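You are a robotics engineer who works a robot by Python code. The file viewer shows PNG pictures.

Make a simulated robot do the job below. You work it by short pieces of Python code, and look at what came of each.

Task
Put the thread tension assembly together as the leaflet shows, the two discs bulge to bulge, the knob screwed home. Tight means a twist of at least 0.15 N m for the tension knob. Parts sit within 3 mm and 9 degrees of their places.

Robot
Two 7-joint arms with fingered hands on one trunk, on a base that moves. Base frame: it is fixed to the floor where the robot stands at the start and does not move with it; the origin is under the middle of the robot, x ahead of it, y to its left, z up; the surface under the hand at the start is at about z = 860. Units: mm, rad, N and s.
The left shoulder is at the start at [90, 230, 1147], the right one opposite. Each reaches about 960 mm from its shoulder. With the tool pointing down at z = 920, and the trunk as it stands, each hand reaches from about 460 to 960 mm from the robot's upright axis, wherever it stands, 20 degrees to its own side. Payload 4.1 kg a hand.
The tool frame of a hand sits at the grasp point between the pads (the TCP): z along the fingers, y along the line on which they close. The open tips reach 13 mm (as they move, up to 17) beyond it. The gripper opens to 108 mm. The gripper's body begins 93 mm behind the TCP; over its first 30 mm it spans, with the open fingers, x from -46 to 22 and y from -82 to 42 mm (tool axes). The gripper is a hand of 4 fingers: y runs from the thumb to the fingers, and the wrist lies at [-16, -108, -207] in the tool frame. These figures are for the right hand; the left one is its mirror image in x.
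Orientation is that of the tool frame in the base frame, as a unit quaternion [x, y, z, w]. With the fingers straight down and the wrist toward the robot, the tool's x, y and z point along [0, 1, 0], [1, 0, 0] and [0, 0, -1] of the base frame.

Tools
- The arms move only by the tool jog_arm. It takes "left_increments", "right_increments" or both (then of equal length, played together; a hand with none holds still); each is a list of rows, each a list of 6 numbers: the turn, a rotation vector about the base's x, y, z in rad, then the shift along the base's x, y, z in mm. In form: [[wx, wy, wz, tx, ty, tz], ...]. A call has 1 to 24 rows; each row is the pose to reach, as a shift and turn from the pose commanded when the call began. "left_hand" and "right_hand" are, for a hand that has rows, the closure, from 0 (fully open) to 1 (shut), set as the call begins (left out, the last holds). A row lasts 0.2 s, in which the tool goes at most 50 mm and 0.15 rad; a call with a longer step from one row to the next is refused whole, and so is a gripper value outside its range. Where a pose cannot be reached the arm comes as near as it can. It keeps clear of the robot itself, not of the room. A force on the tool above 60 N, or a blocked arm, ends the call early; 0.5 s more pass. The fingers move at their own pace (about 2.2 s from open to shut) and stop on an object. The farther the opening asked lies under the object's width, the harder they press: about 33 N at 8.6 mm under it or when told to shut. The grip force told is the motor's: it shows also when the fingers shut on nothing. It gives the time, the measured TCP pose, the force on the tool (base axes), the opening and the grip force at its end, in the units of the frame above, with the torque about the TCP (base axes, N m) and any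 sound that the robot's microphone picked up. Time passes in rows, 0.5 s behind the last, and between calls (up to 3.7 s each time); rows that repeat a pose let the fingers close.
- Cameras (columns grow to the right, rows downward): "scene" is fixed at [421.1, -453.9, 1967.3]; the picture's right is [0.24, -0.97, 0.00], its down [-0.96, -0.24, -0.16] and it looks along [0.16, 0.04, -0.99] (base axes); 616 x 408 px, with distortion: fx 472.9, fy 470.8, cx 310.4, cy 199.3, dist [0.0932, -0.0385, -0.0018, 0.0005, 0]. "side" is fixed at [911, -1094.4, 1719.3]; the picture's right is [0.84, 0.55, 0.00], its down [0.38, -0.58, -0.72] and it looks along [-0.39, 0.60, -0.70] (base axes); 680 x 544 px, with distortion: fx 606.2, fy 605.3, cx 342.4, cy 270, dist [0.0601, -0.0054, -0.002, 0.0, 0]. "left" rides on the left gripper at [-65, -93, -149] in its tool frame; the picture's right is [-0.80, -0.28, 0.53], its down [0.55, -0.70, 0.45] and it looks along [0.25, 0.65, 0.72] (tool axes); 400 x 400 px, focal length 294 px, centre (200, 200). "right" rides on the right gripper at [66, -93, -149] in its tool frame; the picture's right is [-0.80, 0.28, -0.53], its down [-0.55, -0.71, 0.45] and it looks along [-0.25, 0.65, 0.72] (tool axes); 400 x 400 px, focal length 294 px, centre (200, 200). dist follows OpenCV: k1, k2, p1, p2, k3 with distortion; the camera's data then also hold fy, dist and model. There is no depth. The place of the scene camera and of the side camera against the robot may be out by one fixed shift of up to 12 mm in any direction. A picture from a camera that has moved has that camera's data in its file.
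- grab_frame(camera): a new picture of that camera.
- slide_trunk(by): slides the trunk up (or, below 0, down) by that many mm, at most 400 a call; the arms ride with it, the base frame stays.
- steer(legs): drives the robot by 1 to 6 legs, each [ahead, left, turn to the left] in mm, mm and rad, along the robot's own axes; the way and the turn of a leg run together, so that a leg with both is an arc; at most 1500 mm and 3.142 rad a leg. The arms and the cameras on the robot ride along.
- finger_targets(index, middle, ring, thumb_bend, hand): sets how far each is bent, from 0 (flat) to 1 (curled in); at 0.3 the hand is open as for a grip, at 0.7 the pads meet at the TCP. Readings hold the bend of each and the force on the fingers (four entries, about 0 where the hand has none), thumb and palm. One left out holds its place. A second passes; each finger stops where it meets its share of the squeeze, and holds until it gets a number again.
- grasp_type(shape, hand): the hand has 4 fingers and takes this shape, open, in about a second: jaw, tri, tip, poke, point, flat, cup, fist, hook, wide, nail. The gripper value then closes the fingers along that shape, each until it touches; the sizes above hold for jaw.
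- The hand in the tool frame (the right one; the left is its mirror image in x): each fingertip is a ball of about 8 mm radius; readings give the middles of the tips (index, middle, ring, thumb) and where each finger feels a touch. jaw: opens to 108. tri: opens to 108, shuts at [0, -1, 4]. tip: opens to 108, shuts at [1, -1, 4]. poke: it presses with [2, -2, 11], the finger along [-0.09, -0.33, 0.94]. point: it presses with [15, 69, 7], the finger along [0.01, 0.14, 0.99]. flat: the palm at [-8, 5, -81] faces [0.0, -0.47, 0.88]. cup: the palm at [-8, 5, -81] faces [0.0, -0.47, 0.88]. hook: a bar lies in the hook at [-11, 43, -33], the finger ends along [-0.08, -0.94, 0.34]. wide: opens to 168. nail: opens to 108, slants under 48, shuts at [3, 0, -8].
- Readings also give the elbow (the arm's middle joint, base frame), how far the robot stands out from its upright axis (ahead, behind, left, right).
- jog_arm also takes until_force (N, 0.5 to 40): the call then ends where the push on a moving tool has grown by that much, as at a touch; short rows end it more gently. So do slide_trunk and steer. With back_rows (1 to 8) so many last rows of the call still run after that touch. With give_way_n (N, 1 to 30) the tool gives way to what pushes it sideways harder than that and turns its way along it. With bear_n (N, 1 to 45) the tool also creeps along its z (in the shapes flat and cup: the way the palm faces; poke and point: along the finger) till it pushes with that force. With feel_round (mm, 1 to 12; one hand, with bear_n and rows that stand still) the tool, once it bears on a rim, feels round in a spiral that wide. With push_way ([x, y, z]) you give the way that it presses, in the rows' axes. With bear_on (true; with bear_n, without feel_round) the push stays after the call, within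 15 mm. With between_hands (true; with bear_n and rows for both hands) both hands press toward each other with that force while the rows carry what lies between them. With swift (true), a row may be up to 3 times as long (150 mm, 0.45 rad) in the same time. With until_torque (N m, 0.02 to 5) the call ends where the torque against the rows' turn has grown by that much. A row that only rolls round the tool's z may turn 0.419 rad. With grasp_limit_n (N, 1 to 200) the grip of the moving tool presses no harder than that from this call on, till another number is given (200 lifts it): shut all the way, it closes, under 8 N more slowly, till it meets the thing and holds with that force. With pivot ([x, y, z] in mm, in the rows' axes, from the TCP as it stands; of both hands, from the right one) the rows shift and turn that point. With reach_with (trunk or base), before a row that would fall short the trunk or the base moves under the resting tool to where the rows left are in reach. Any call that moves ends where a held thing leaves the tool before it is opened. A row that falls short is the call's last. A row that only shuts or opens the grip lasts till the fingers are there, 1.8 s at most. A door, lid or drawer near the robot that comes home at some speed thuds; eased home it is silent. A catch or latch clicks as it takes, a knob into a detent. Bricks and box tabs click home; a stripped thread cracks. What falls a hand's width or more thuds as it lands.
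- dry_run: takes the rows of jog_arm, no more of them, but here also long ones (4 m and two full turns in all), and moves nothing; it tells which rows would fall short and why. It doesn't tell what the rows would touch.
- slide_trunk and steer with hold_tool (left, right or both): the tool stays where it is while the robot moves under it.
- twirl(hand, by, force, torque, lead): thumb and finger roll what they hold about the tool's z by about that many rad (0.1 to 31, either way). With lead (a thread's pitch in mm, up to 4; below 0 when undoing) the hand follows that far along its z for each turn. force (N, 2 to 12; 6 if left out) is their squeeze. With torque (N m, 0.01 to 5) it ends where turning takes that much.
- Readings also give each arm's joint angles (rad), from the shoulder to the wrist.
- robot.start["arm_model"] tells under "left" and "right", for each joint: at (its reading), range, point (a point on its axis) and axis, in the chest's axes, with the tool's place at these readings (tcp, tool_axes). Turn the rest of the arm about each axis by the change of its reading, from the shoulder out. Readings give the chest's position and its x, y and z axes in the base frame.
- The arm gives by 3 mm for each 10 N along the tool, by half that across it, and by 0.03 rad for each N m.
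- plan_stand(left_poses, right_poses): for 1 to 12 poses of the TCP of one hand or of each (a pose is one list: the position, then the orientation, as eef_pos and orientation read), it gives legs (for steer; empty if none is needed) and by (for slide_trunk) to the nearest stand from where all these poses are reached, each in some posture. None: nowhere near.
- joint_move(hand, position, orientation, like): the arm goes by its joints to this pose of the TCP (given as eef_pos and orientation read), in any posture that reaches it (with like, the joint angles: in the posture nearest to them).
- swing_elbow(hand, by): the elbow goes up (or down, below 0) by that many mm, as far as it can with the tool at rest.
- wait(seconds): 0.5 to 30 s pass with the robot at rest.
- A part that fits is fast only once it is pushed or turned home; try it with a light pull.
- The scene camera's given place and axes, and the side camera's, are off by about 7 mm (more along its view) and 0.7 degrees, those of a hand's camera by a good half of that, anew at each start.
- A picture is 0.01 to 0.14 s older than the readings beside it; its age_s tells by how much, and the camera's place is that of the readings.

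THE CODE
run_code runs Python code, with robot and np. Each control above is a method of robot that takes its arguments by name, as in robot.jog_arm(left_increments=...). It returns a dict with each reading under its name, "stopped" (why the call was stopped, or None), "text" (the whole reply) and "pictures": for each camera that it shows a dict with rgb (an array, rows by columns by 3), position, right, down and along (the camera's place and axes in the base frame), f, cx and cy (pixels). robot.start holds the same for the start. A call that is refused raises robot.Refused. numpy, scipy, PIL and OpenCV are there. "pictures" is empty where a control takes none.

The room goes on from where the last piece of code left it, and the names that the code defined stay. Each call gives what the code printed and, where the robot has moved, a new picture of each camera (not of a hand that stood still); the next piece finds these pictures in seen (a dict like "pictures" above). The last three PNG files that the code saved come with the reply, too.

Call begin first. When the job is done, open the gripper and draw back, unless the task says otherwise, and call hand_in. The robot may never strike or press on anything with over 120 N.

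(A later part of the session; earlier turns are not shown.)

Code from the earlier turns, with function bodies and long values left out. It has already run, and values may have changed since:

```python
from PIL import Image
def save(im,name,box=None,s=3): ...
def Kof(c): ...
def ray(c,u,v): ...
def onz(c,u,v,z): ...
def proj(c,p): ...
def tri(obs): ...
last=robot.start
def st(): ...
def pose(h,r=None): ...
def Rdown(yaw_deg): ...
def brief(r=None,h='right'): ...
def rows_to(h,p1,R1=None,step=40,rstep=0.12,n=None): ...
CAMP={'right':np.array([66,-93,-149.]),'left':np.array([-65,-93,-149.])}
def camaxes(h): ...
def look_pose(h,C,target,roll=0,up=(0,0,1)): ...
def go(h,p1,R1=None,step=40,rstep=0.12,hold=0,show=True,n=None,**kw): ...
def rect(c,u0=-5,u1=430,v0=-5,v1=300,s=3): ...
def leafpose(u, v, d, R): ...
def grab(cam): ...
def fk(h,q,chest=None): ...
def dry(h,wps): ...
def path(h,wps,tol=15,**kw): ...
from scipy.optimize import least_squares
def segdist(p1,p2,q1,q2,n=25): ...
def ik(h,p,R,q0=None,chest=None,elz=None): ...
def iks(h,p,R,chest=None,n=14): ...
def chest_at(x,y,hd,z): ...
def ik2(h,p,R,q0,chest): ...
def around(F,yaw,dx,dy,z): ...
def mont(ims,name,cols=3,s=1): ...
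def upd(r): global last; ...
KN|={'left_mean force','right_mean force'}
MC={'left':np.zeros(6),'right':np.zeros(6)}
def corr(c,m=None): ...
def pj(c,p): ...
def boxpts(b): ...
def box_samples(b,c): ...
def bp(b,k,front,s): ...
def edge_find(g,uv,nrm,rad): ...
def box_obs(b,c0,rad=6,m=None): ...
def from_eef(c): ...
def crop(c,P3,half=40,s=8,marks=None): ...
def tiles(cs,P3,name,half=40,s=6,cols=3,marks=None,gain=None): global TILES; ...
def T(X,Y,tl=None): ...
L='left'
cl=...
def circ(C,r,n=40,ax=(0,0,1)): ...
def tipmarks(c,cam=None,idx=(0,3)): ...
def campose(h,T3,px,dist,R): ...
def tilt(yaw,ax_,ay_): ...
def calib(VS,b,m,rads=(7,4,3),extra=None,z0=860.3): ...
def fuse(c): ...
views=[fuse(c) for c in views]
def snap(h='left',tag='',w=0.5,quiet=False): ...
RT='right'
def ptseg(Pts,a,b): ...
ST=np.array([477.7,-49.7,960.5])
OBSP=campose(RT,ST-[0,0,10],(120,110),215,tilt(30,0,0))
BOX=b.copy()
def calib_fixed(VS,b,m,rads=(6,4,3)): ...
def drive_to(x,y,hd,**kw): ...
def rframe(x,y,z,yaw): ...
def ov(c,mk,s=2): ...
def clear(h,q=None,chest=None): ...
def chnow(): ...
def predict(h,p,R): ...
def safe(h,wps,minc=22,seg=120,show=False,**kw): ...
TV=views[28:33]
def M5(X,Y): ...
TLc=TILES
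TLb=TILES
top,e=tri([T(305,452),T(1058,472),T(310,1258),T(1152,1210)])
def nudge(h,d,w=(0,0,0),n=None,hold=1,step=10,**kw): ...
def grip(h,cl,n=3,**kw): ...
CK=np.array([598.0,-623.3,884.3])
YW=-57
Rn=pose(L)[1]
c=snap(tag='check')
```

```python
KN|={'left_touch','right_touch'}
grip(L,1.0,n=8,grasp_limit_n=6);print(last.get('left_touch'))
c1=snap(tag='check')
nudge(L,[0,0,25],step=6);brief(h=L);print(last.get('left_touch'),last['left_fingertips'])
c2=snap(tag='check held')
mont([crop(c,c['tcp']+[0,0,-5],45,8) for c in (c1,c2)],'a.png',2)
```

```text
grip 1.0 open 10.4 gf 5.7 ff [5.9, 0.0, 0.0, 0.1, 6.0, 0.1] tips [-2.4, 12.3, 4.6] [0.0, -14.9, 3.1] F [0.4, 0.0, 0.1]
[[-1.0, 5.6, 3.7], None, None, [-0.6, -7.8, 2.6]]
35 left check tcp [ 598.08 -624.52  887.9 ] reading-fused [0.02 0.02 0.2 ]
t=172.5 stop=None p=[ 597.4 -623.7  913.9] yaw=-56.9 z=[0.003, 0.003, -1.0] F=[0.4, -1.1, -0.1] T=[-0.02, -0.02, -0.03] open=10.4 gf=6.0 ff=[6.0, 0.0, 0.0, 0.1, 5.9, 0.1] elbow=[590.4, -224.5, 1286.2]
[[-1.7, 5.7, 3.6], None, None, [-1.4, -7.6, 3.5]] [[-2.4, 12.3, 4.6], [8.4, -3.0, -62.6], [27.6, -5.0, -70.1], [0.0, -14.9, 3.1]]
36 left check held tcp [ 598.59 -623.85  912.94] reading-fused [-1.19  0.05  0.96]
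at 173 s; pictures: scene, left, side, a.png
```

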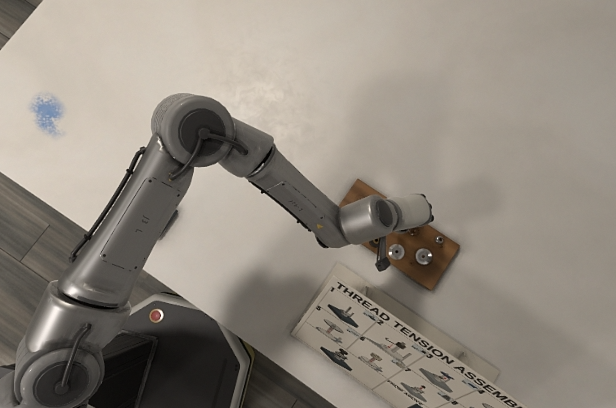

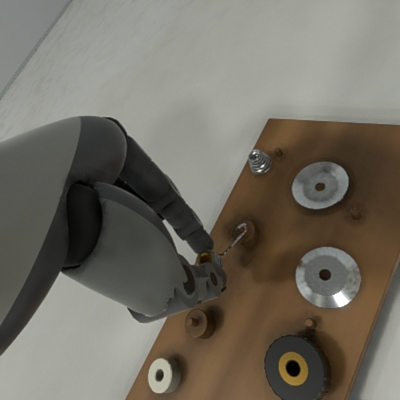

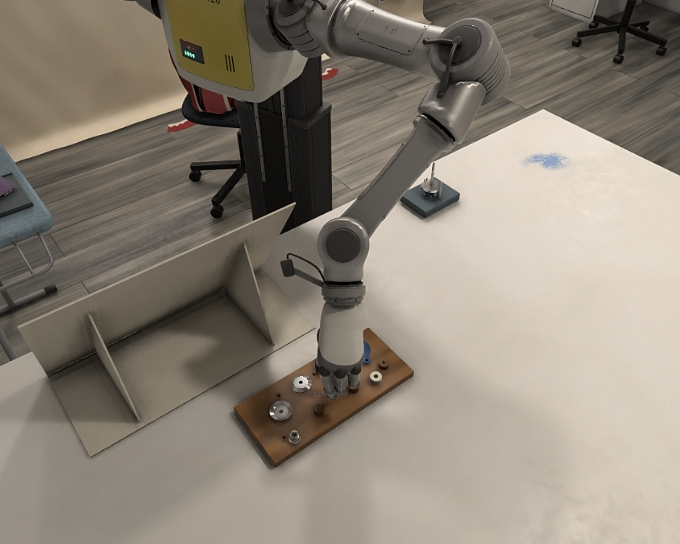

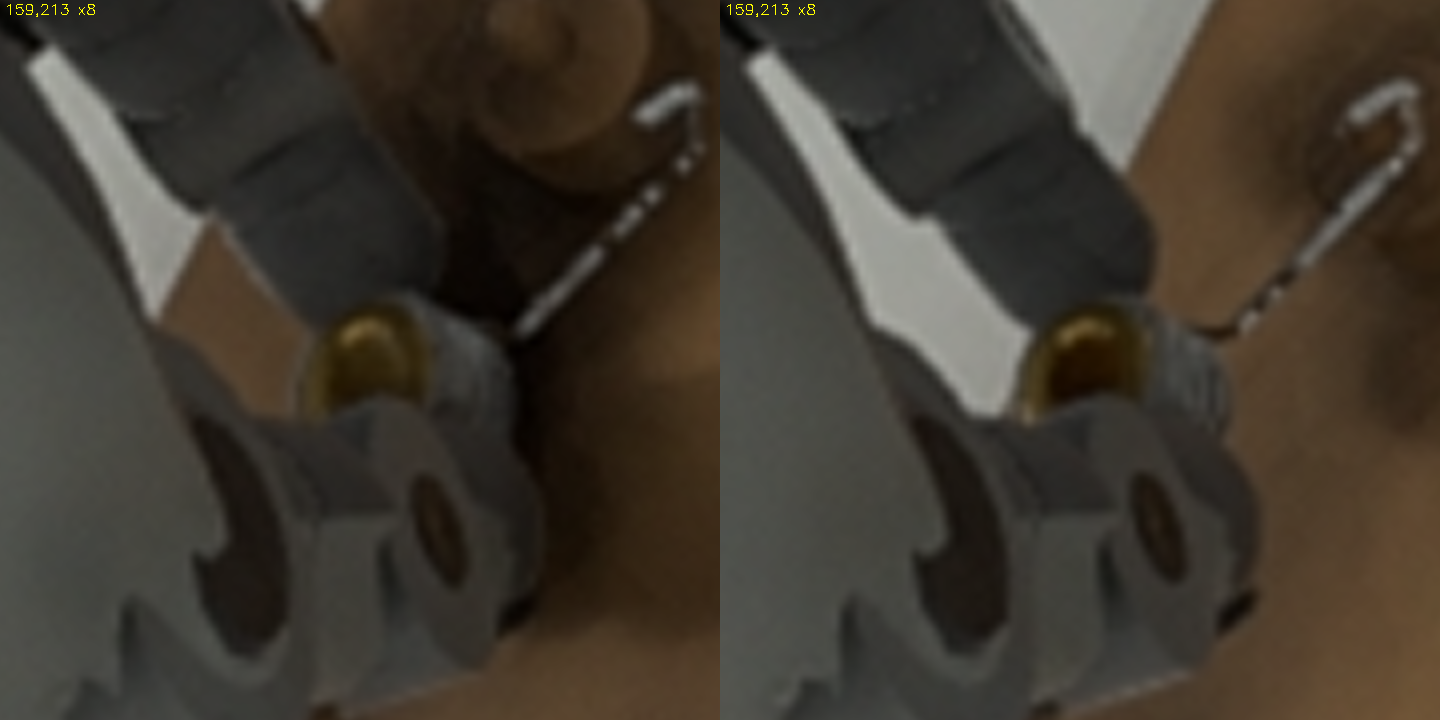

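```python
def to_fixture():
    p,R=pose(L)
    ok=safe(L,[(p+[10,10,80],None),([640,-540,1190],Rdown(-90))])
    if not ok: return False
    drive_to(-130,45,0);brief(h=L);print(last['left_joint angles'],last.get('left_touch'));return True
to_fixture()
```

```text
clear 201.0 q [1.339, 2.051, -1.286, 1.798, 1.895, -0.944, 0.051]
base [-136.0, 40.2, -0.033] None
t=181.7 stop=None p=[ 390.3  675.9 1191.8] yaw=-2.9 z=[0.003, -0.006, -1.0] F=[0.3, -0.3, -0.3] T=[-0.01, 0.01, 0.02] open=6.1 gf=6.3 ff=[5.5, 0.0, 0.1, 0.0, 5.5, 0.0] elbow=[-57.4, 634.7, 1378.4]
[1.339, 2.049, -1.286, 1.796, 1.895, -0.948, 0.054] [[-0.6, 6.3, 5.7], None, None, [-1.0, -8.3, 4.0]]
at 182 s; pictures: scene, right, left, side
```

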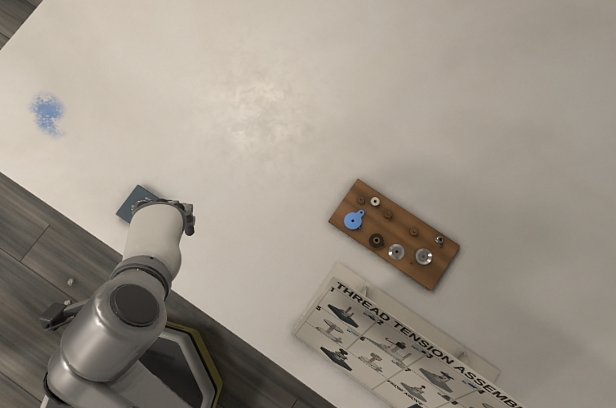

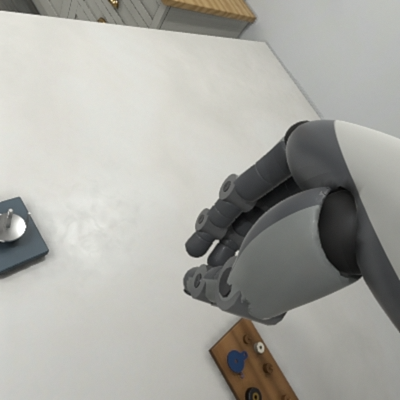

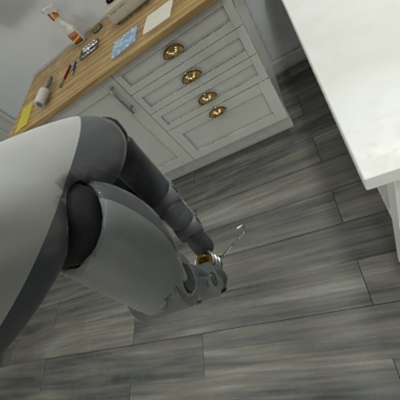

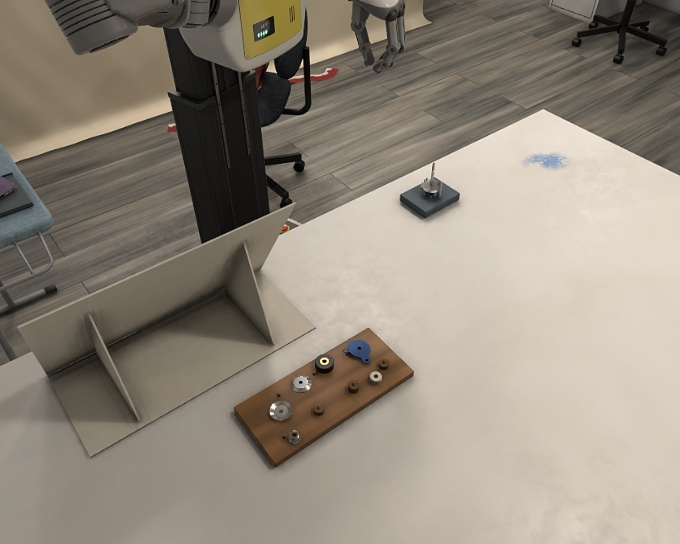

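```python
c=snap(tag='held')
safe(L,[([560,420,1100],Rdown(-25)),([560,150,1030],Rdown(-80))])
path(RT,[([460,-200,1080],Rdown(25)),(OBSP[0]+[-5,-15,0],OBSP[1])],show=False);print(clear(RT),last['right_joint angles'])
cr=snap(RT,'obs')
YP=-57-67.6
dry(L,[([500,0,1000],Rdown(-110)),(ST+[0,0,35],Rdown(YP)),(ST+[0,0,-45],Rdown(YP))])
c3=snap(tag='held')
mont([crop(c,c['tcp']+[0,0,-5],45,5) for c in (c2,c,c3)],'a.png',3);print(last.get('left_touch'),last['left_opening'])
```

```text
37 left held tcp [ 390.74  675.6  1191.49] reading-fused [-0.24  0.3   0.21]
   clear 591.0 q [1.368, 0.958, -1.211, 1.641, 1.881, -0.976, -0.497]
[180. 158. 197. 200. 225.] [0.979, 1.211, -1.208, 2.183, 0.853, -0.895, 0.827]
38 right obs tcp [ 461.85 -181.04  942.25] reading-fused [-0.35 -0.76  0.15]
every row is in reach
left fingertips at the last pose, as now bent (base frame): [[471.0, -57.0, 911.0], [487.0, -52.0, 978.0], [503.0, -60.0, 986.0], [486.0, -37.0, 912.0]]
39 left held tcp [ 557.12  147.47 1028.83] reading-fused [ 0.38 -0.17  0.07]
[[-0.4, 6.4, 4.0], None, None, [-0.6, -8.2, 2.6]] 9.8
at 193 s; pictures: scene, right, left, side, a.png
```

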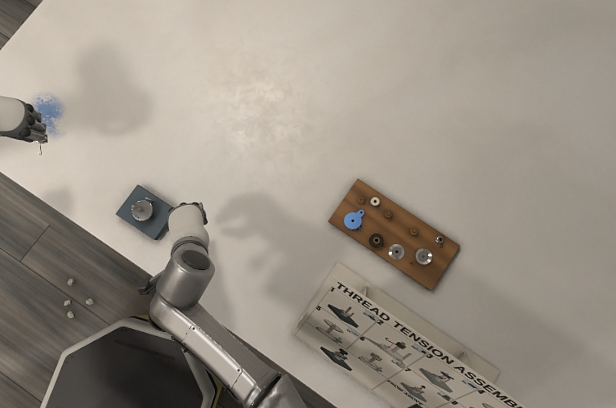

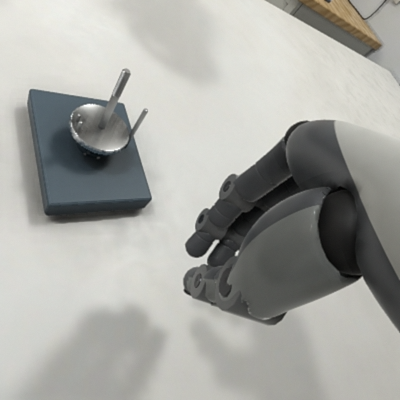

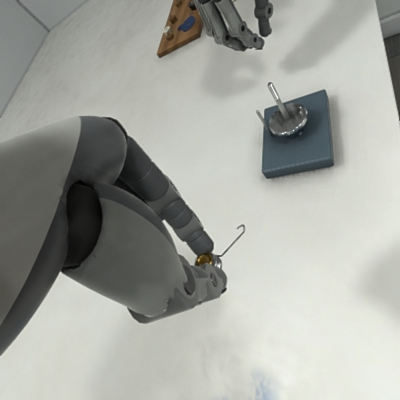

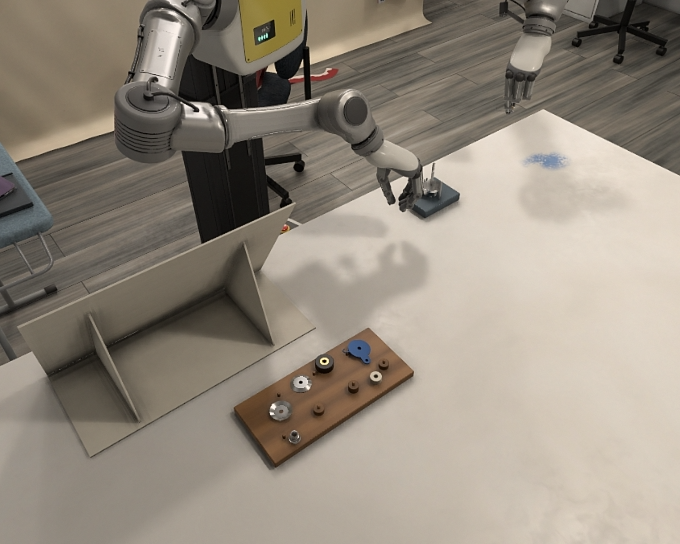

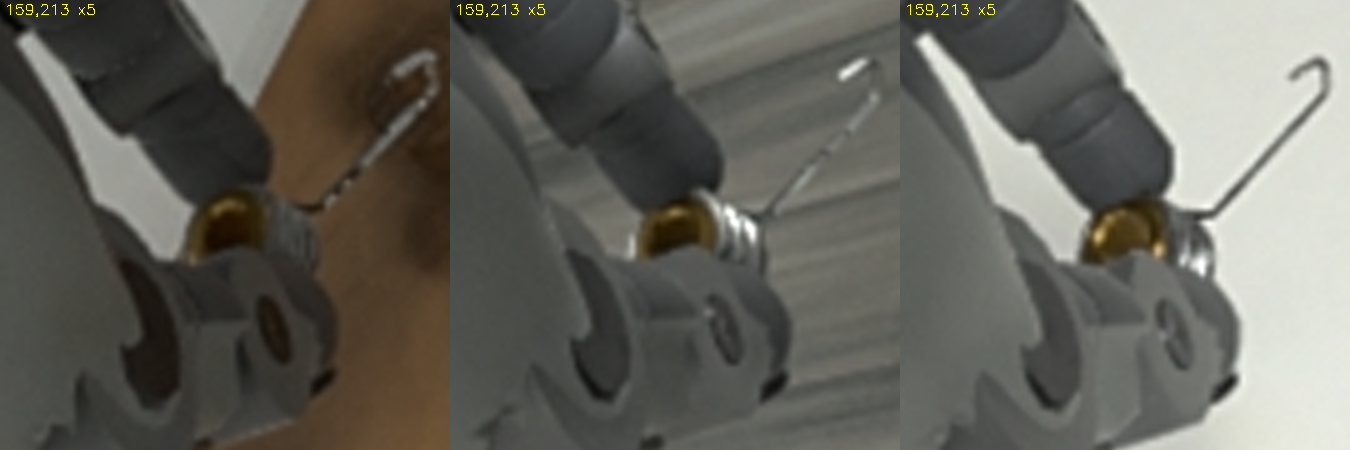

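```python
def refine(c0,b=None,rad=4,quiet=False):
    # camera pose refined against the fixture's box
    b=BOX if b is None else b;m=MC[c0['hand']];x=np.zeros(6);cs=np.array(boxpts(b)[0])
    for rd in (rad,3):
        ob=box_obs(b,c0,rd,m+np.r_[x[:3]*.001,x[3:]*.6])
        if len(ob)<8: print('few edges',len(ob));break
        k=np.array([o[0] for o in ob]);fr=np.array([o[1] for o in ob]);ss=np.array([o[2] for o in ob])[:,None]
        P3=cs[k]*(1-ss)+cs[(k+1)%4]*ss;P3[:,2]=np.where(fr,b[6],b[5])
        E=np.array([o[3] for o in ob]);N=np.array([o[4] for o in ob])
        f=lambda x:np.r_[((pj(corr(c0,m+np.r_[x[:3]*.001,x[3:]*.6]),P3)-E)*N).sum(1)/.4,x]
        s=least_squares(f,x,loss='soft_l1',f_scale=1.5);x=s.x
    c=corr(c0,m+np.r_[x[:3]*.001,x[3:]*.6])
    if not quiet: print('   refine',c0['hand'],len(ob),'edges, shift',c['position']-corr(c0)['position'],'rms',round(float(np.std(s.fun[:-6])*.4),2))
    return c
def both(P3,name='a.png',half=36,s=10,marks=None,tag=''):
    global cl,cr,cL,cR
    cl=snap(L,tag,quiet=True);cr=snap(RT,tag,w=0,quiet=True);print('tcp',cl['tcp'],'meanF',last['left_mean force'],'touch',last.get('left_touch'))
    cL,cR=refine(cl),refine(cr)
    tiles([cL,cR],P3,name,half,s,2,marks)
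safe(L,[([500,0,1005],Rdown(-112)),(ST+Rdown(YP).apply([1,1,0])+[0,0,26],Rdown(YP))])
both(ST+[0,0,12],marks=[ST,ST-[0,0,20]])
```

```text
clear 378.0 q [1.408, 0.459, -1.148, 1.368, 1.998, -1.295, -1.054]
tcp [479.82 -50.88 986.89] meanF [-0.08, 0.14, -0.1] touch [[-1.2, 7.6, 4.3], None, None, [-1.3, -6.3, 3.9]]
   refine left 49 edges, shift [-0.59 -0.02 -0.11] rms 0.35
   refine right 39 edges, shift [-0.4  -0.32  0.05] rms 0.12
at 198 s; pictures: scene, left, side, a.png
```

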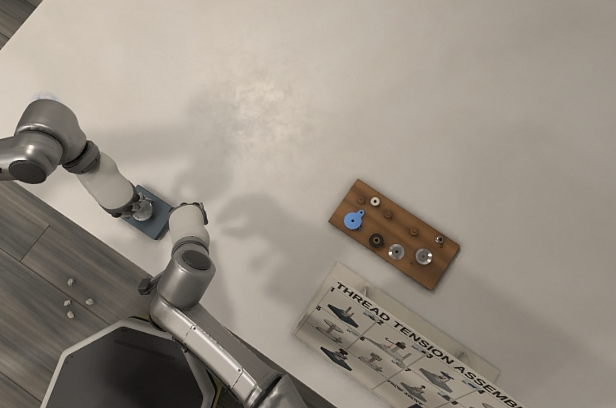

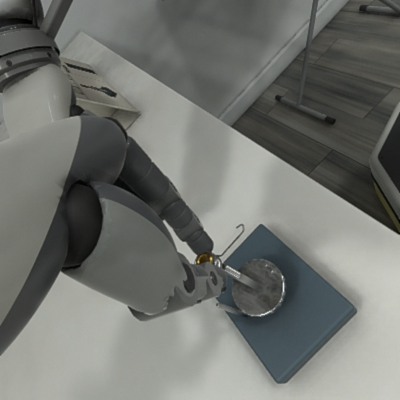

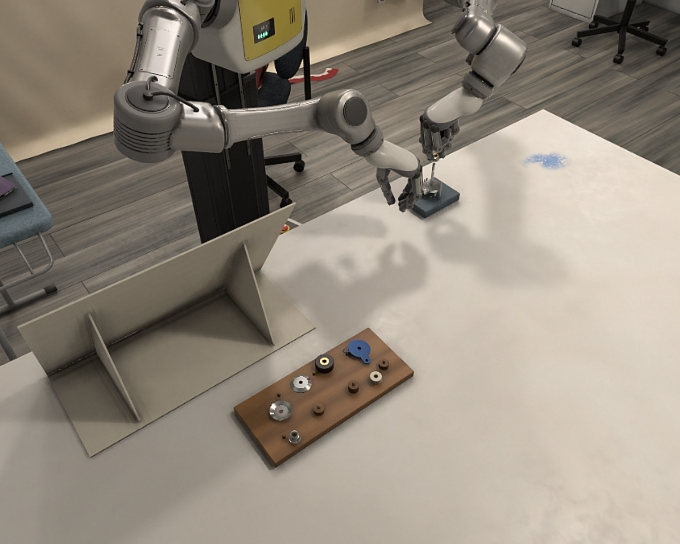

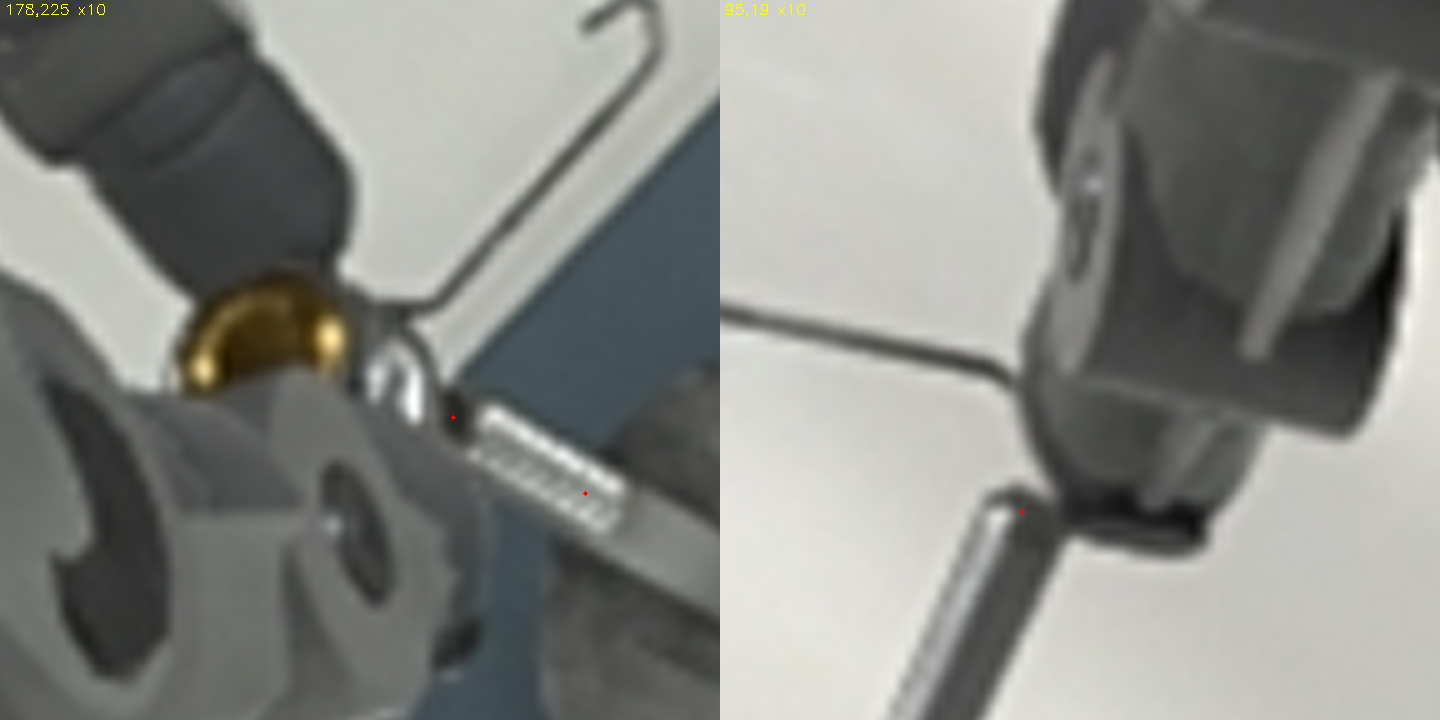

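```python
OB2=campose(RT,ST-[0,0,5],(120,100),215,tilt(-25,0,0));print(OB2[0],OB2[0]+OB2[1].apply(CAMP[RT]))
r=dry(RT,[([420,-170,950],Rdown(0)),OB2])
if 'every row' in r['text']:
    path(RT,[([420,-170,950],Rdown(0)),OB2],show=False);print(last['right_joint angles'])
    both(ST+[-6,2,14],half=45,s=8,marks=[ST,ST-[0,0,20]])
```

```text
[ 376.   -108.45  947.84] [ 319.61   -9.33 1096.84]
every row is in reach
right fingertips at the last pose, as now bent (base frame): [[390.0, -101.0, 945.0], [382.0, -117.0, 945.0], [376.0, -133.0, 949.0], [367.0, -98.0, 946.0]]
[0.972, 0.805, -1.258, 2.431, 0.56, -1.99, 2.011]
tcp [479.17 -49.5  987.32] meanF [-0.13, 0.15, 0.05] touch [[-1.4, 5.7, 4.6], None, None, [-0.8, -7.3, 3.8]]
   refine left 48 edges, shift [-0.02 -0.4  -0.32] rms 0.08
   refine right 48 edges, shift [-0.19  0.38  0.02] rms 0.11
at 202 s; pictures: scene, right, side, a.png
```

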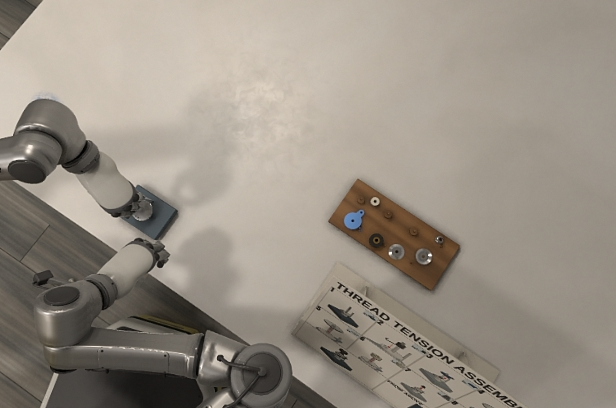

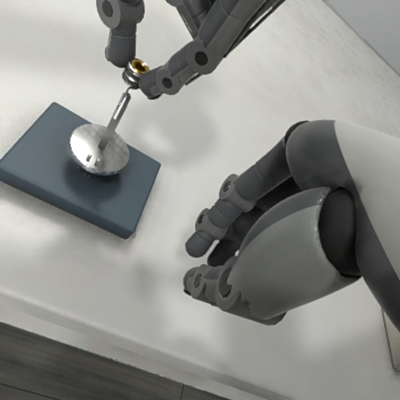

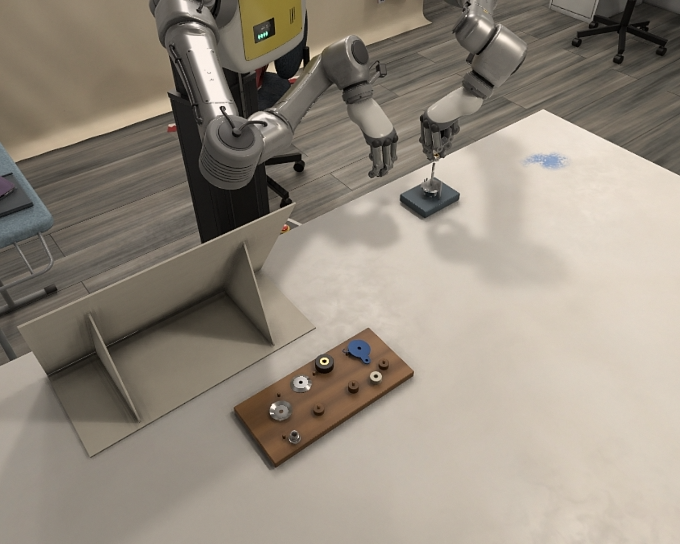

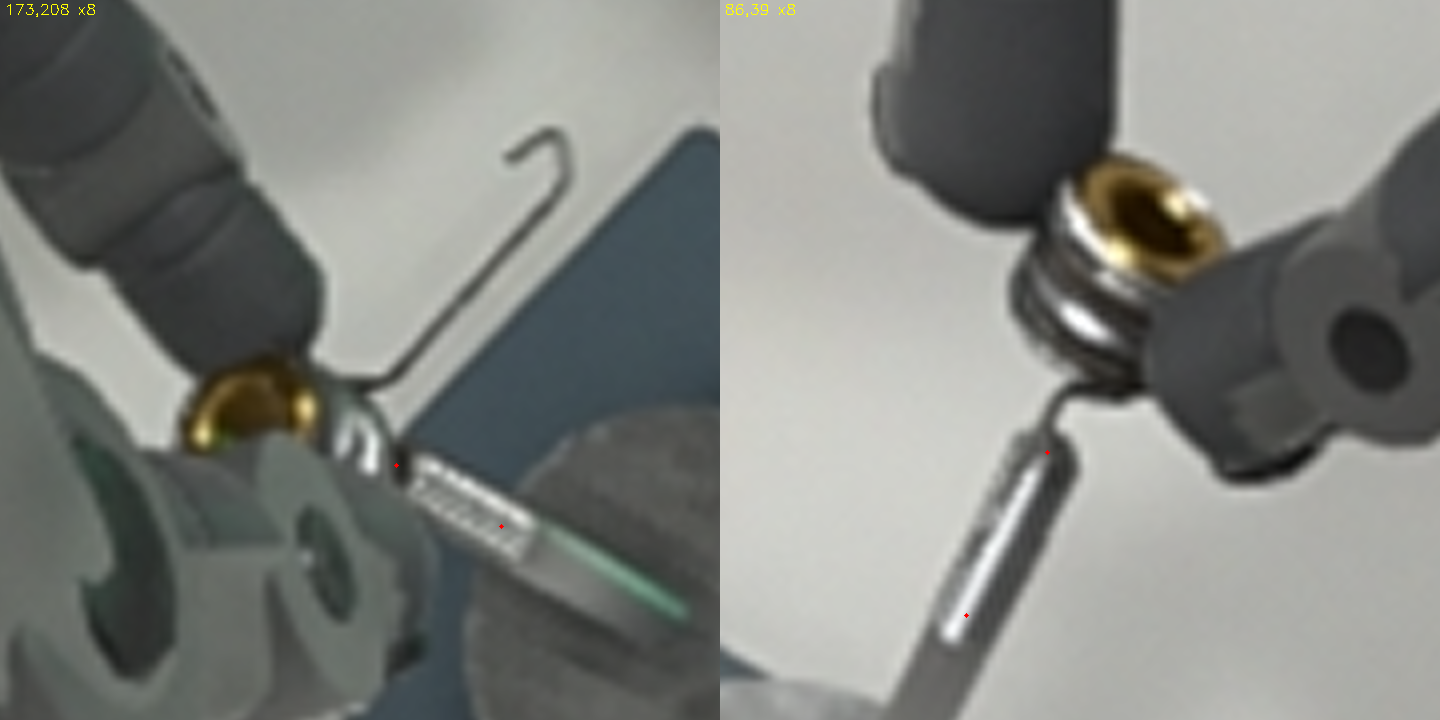

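```python
top,e=tri([T(252,418),T(1152,218)]);print('top',top,e,'rel stud',top-ST,'in tool',cl['R'].inv().apply(top-cl['tcp']))
root,e=tri([T(392,380),T(1060,397)]);print('root',root,e,root-top)
end=onz(*T(568,190),root[2]);print('end',end,np.degrees(np.arctan2(*(end-root)[1::-1])),np.degrees(np.arctan2(*(end-top)[1::-1])),np.linalg.norm((end-top)[:2]))
c=corr(views[34]);a=onz(c,142+(660+.5)/8-.5,199+(447+.5)/8-.5,873.9);b_=onz(c,142+(838+.5)/8-.5,199+(272+.5)/8-.5,873.9);t_=onz(c,142+(500+.5)/8-.5,199+(495+.5)/8-.5,884.8)
print('on tray: root',a-t_,np.linalg.norm((a-t_)[:2]),'end',b_-t_,np.linalg.norm((b_-t_)[:2]),np.degrees(np.arctan2(*(b_-a)[1::-1])),np.degrees(np.arctan2(*(b_-t_)[1::-1])))
tiles([cL,cR],ST+[0,0,14],'a.png',26,14,2,[circ(top,5.6),circ(top-[0,0,1],6.9),circ(top-[0,0,11],6.9),ST,top,top-[0,0,12]])
```

```text
top [480.14 -49.4  982.51] [0.3, 0.3] rel stud [ 2.44  0.3  22.01] in tool [ 0.72 -0.63  4.81]
root [471.91 -47.22 970.69] [0.1, 0.1] [ -8.23   2.18 -11.83]
end [451.72 -40.71 970.69] 162.14907726249186 163.00557888126244 29.7180397596511
on tray: root [ -6.87  -7.47 -10.9 ] 10.151028596573859 end [-20.47 -22.23 -10.9 ] 30.216592010525307 -132.65884409436237 -132.6452787369762
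at 202 s; pictures: a.png
```

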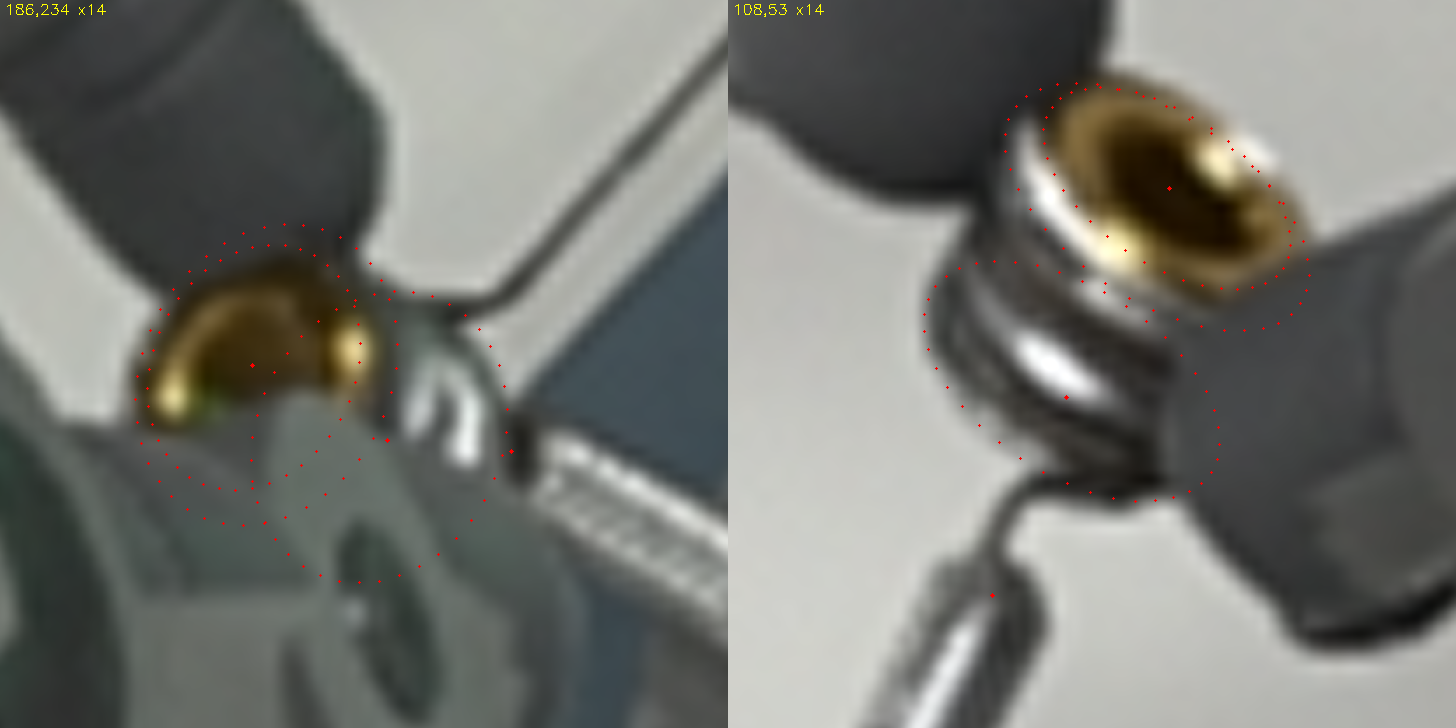

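```python
nudge(L,[-3.0,-0.1,-7],hold=2)
top_pred=top+[-3.0,-0.1,-7]
both(ST+[0,0,8],half=26,s=14,marks=[circ(ST+[0,0,15],5.6),circ(ST+[0,0,4],6.9),ST,ST+[0,0,15]])
```

```text
tcp [475.95 -51.26 980.9 ] meanF [-0.16, 0.34, 0.22] touch [[-1.0, 6.1, 4.1], None, None, [-0.9, -6.7, 3.3]]
   refine left 49 edges, shift [-0.23 -0.15 -0.54] rms 0.31
   refine right 48 edges, shift [-0.2   0.41  0.04] rms 0.08
at 204 s; pictures: scene, left, side, a.png
```

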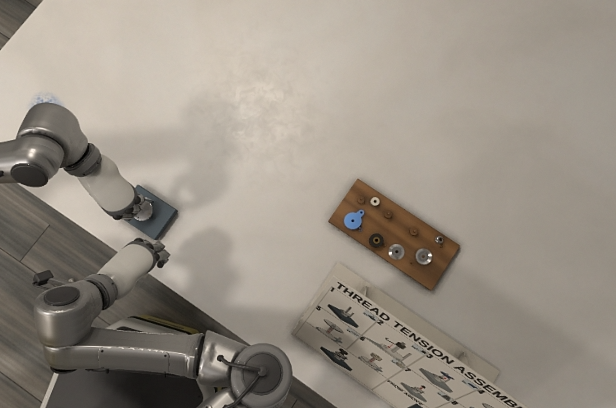

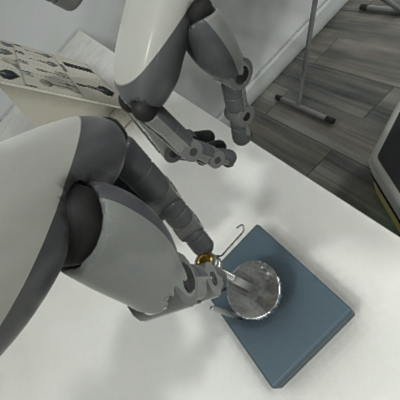

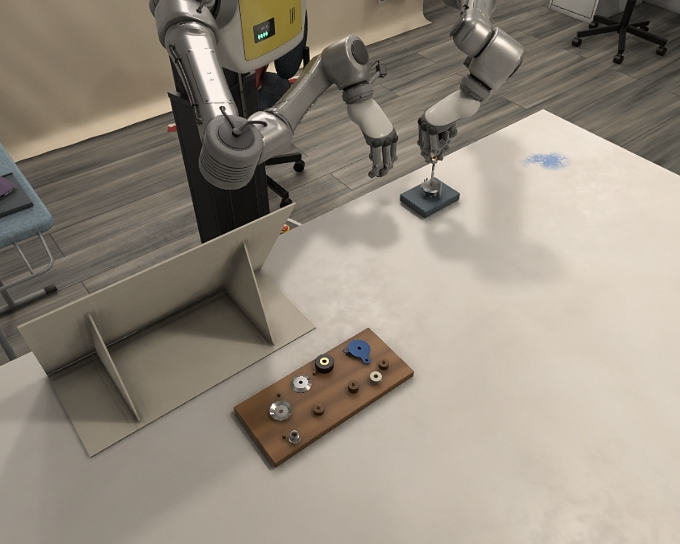

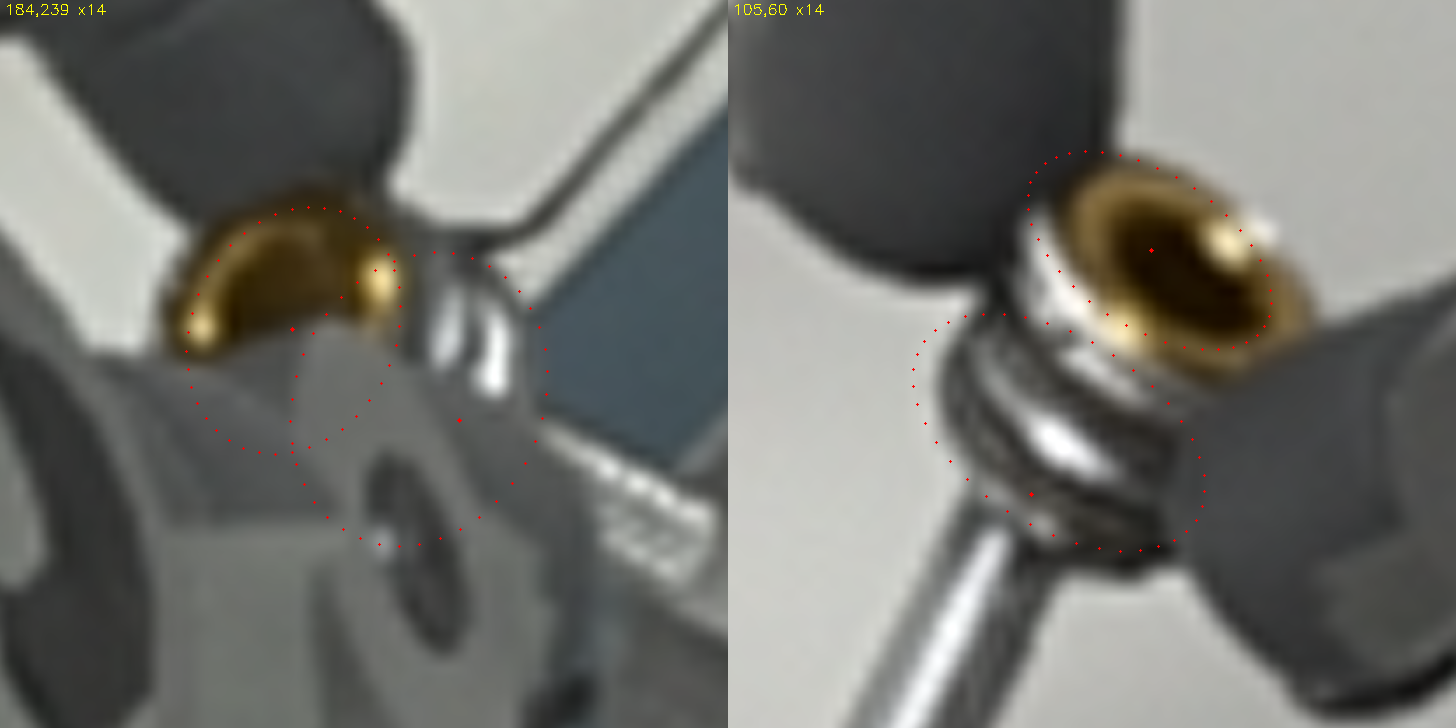

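```python
top,e=tri([T(280,297),T(1188,272)]);print('top',top,e,'rel stud',top-ST)
d=-(top-ST+[0.5,-0.1,0])*[1,1,0];print(d)
nudge(L,d,hold=2)
both(ST+[0,0,8],half=26,s=14,marks=[circ(ST+[0,0,15],5.6),circ(ST+[0,0,4],6.9),ST,ST+[0,0,15]])
```

```text
top [476.78 -51.15 975.74] [0.2, 0.2] rel stud [-0.92 -1.45 15.24]
[ 0.42  1.55 -0.  ]
tcp [477.72 -48.79 980.41] meanF [-0.12, -0.18, 0.28] touch [[-0.9, 6.2, 3.4], None, None, [-1.9, -7.2, 3.7]]
   refine left 42 edges, shift [-0.36 -0.27 -0.23] rms 0.13
   refine right 48 edges, shift [-0.15  0.37  0.05] rms 0.08
at 205 s; pictures: scene, side, a.png
```

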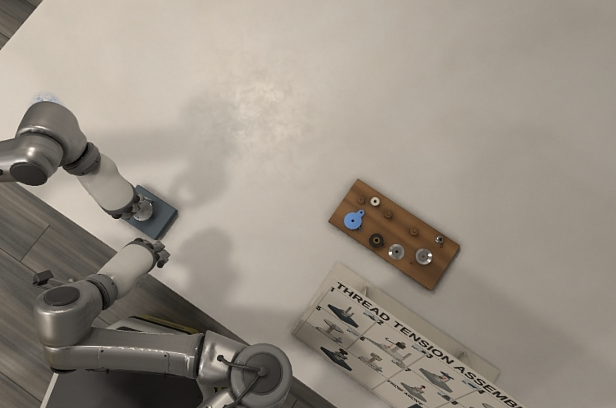

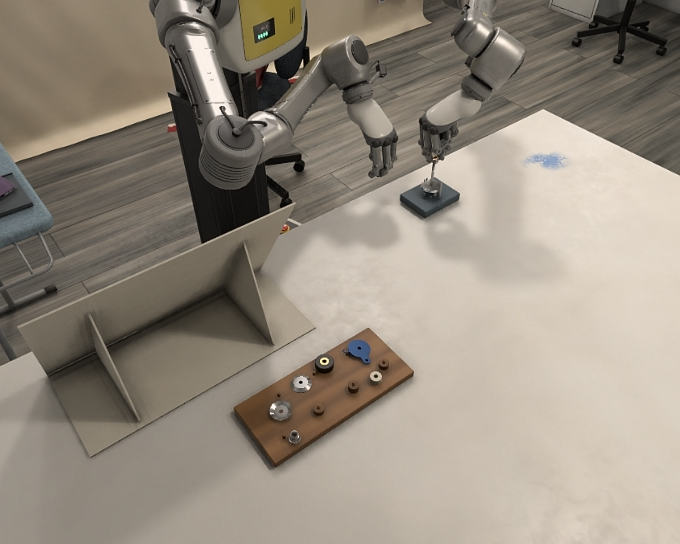

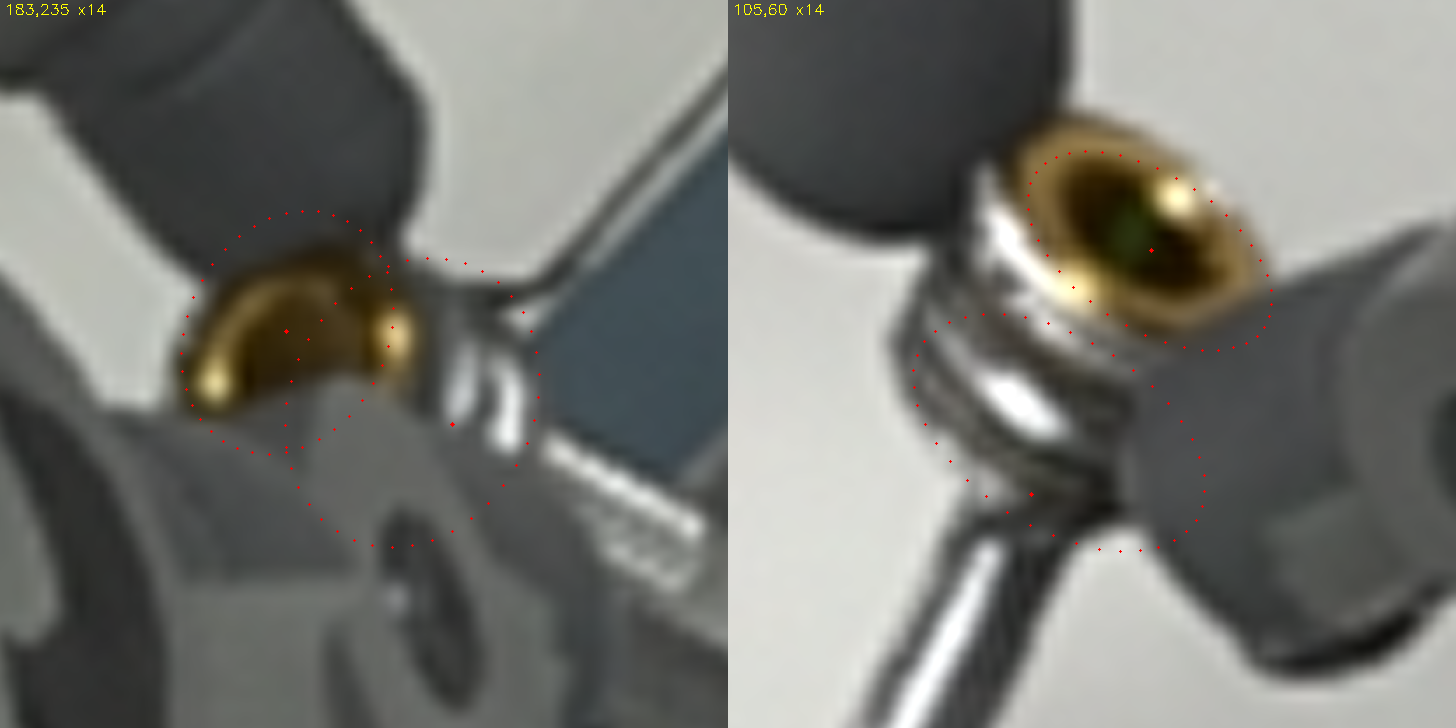

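```python
def redo(d,dz=0,up=6):
    d=np.array([d[0],d[1],0.])
    rows=[[0,0,0,*(d+[0,0,up/2])],[0,0,0,*(d+[0,0,up])],[0,0,0,*(d+[0,0,up])]]
    n=int(np.ceil((up-dz)/2.0))
    rows+=[[0,0,0,*(d+[0,0,up+(dz-up)*(i+1)/n])] for i in range(n)]
    return upd(robot.jog_arm(left_increments=rows))
redo([0,0],-1)
both(ST+[0,0,8],half=26,s=14,marks=[circ(ST+[0,0,14],5.6),circ(ST+[0,0,3],6.9),ST,ST+[0,0,14]])
```

```text
tcp [476.91 -47.87 978.92] meanF [0.08, -0.31, 0.28] touch [[-1.0, 6.4, 4.2], None, None, [-1.5, -7.7, 3.7]]
   refine left 45 edges, shift [-0.31 -1.04 -1.46] rms 0.4
   refine right 48 edges, shift [-0.19  0.38  0.06] rms 0.08
at 208 s; pictures: scene, side, a.png
```

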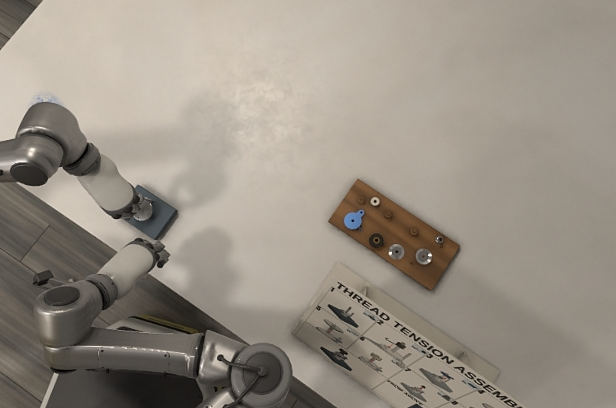

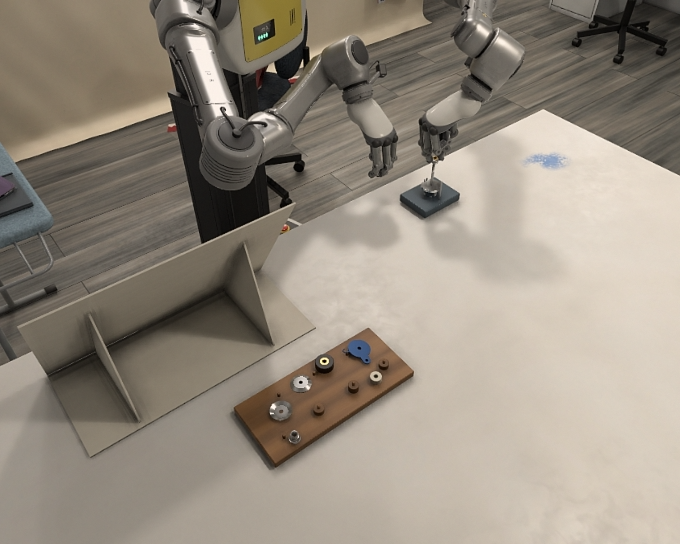

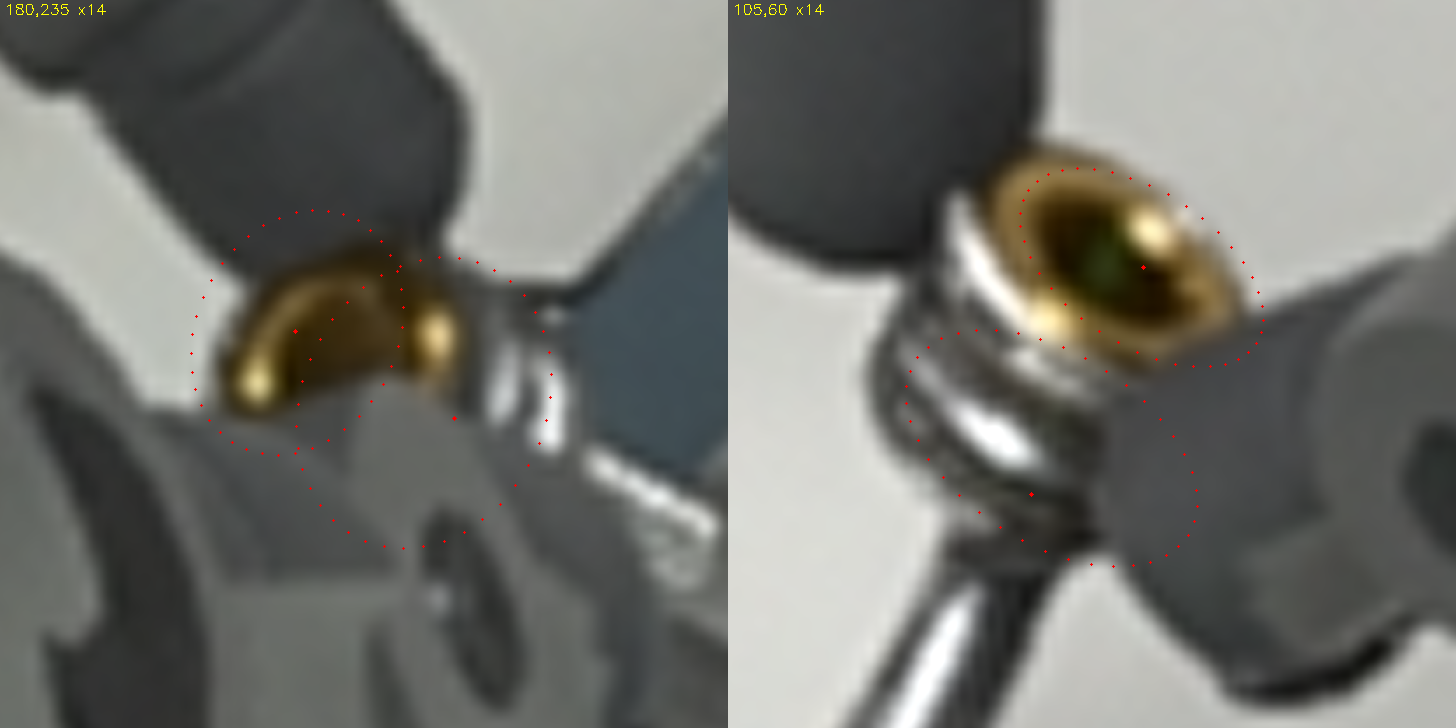

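```python
def handpose(c):
    # TCP from the picture of the fixture
    cc=refine(c,quiet=True);c0=corr(c)
    A0=np.array([c0['right'],c0['down'],c0['along']]);A1=np.array([cc['right'],cc['down'],cc['along']])
    return cc['position']+A1.T@(A0@(c['tcp']-c0['position']))
nudge(L,[0,0,6]);cmd=np.zeros(3)
c=snap(quiet=True);p00=handpose(c)
for d in [(0,0,0),(0,0,0),(0,0,-.3),(0,0,-.3),(0,0,-1),(0,0,-1),(0,-.5,0),(0,-.5,0),(0,-.5,0),(0,.5,0),(0,.5,0),(0,.5,0),(0,0,1),(0,0,1),(0,0,-2),(0,0,0)]:
    nudge(L,d,hold=0);cmd+=d;c=snap(quiet=True)
    print(d,'err by picture',handpose(c)-p00-cmd,'reading',c['raw']['tcp']-p00-cmd,'fused',c['tcp']-p00-cmd)
print(cmd)
```

```text
(0, 0, 0) err by picture [0.04 0.   0.04] reading [ 1.34 -0.07  0.16] fused [ 0.45 -0.35 -0.32]
(0, 0, 0) err by picture [ 0.02 -0.01  0.01] reading [ 1.24 -0.07  0.16] fused [ 0.4  -0.35 -0.32]
(0, 0, -0.3) err by picture [ 0.02 -0.01  0.31] reading [ 1.34 -0.07  0.46] fused [ 0.45 -0.35 -0.02]
(0, 0, -0.3) err by picture [ 0.23 -0.14 -0.35] reading [-0.36  0.93 -1.54] fused [ 0.3   0.53 -0.75]
(0, 0, -1) err by picture [ 0.32 -0.38 -0.44] reading [ 0.94 -0.27 -0.84] fused [ 0.8   0.05 -0.68]
(0, 0, -1) err by picture [ 0.35 -0.35  0.56] reading [ 1.04 -0.27  0.26] fused [0.87 0.06 0.42]
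(0, -0.5, 0) err by picture [0.33 0.13 0.56] reading [0.94 0.23 0.26] fused [0.81 0.56 0.37]
(0, -0.5, 0) err by picture [0.35 0.64 0.6 ] reading [0.94 0.73 0.26] fused [0.81 1.06 0.37]
(0, -0.5, 0) err by picture [-0.55  0.81  0.63] reading [ 0.54  0.73 -0.14] fused [-0.29  1.53  0.45]
(0, 0.5, 0) err by picture [-0.59  0.3   0.68] reading [ 0.54  0.23 -0.14] fused [-0.3   1.03  0.45]
(0, 0.5, 0) err by picture [-0.49 -0.48 -0.38] reading [-0.66 -0.77  0.06] fused [-0.36 -0.25 -0.36]
(0, 0.5, 0) err by picture [-0.65  0.51 -0.24] reading [-0.56  1.03 -0.54] fused [-0.92  0.89  0.12]
(0, 0, 1) err by picture [-1.29  0.79  0.27] reading [-0.66  1.43 -0.04] fused [-1.    1.4   0.16]
(0, 0, 1) err by picture [-0.32  0.03 -0.28] reading [ 0.54  0.93 -1.04] fused [ 0.34  0.67 -0.93]
(0, 0, -2) err by picture [-0.14 -0.22  0.19] reading [ 1.34 -0.67 -0.54] fused [ 0.81  0.05 -0.27]
(0, 0, 0) err by picture [-0.09 -0.13  0.27] reading [ 1.44 -0.57 -0.54] fused [ 0.86  0.15 -0.22]
[ 0.   0.  -2.6]
at 224 s; pictures: scene, left, side
```

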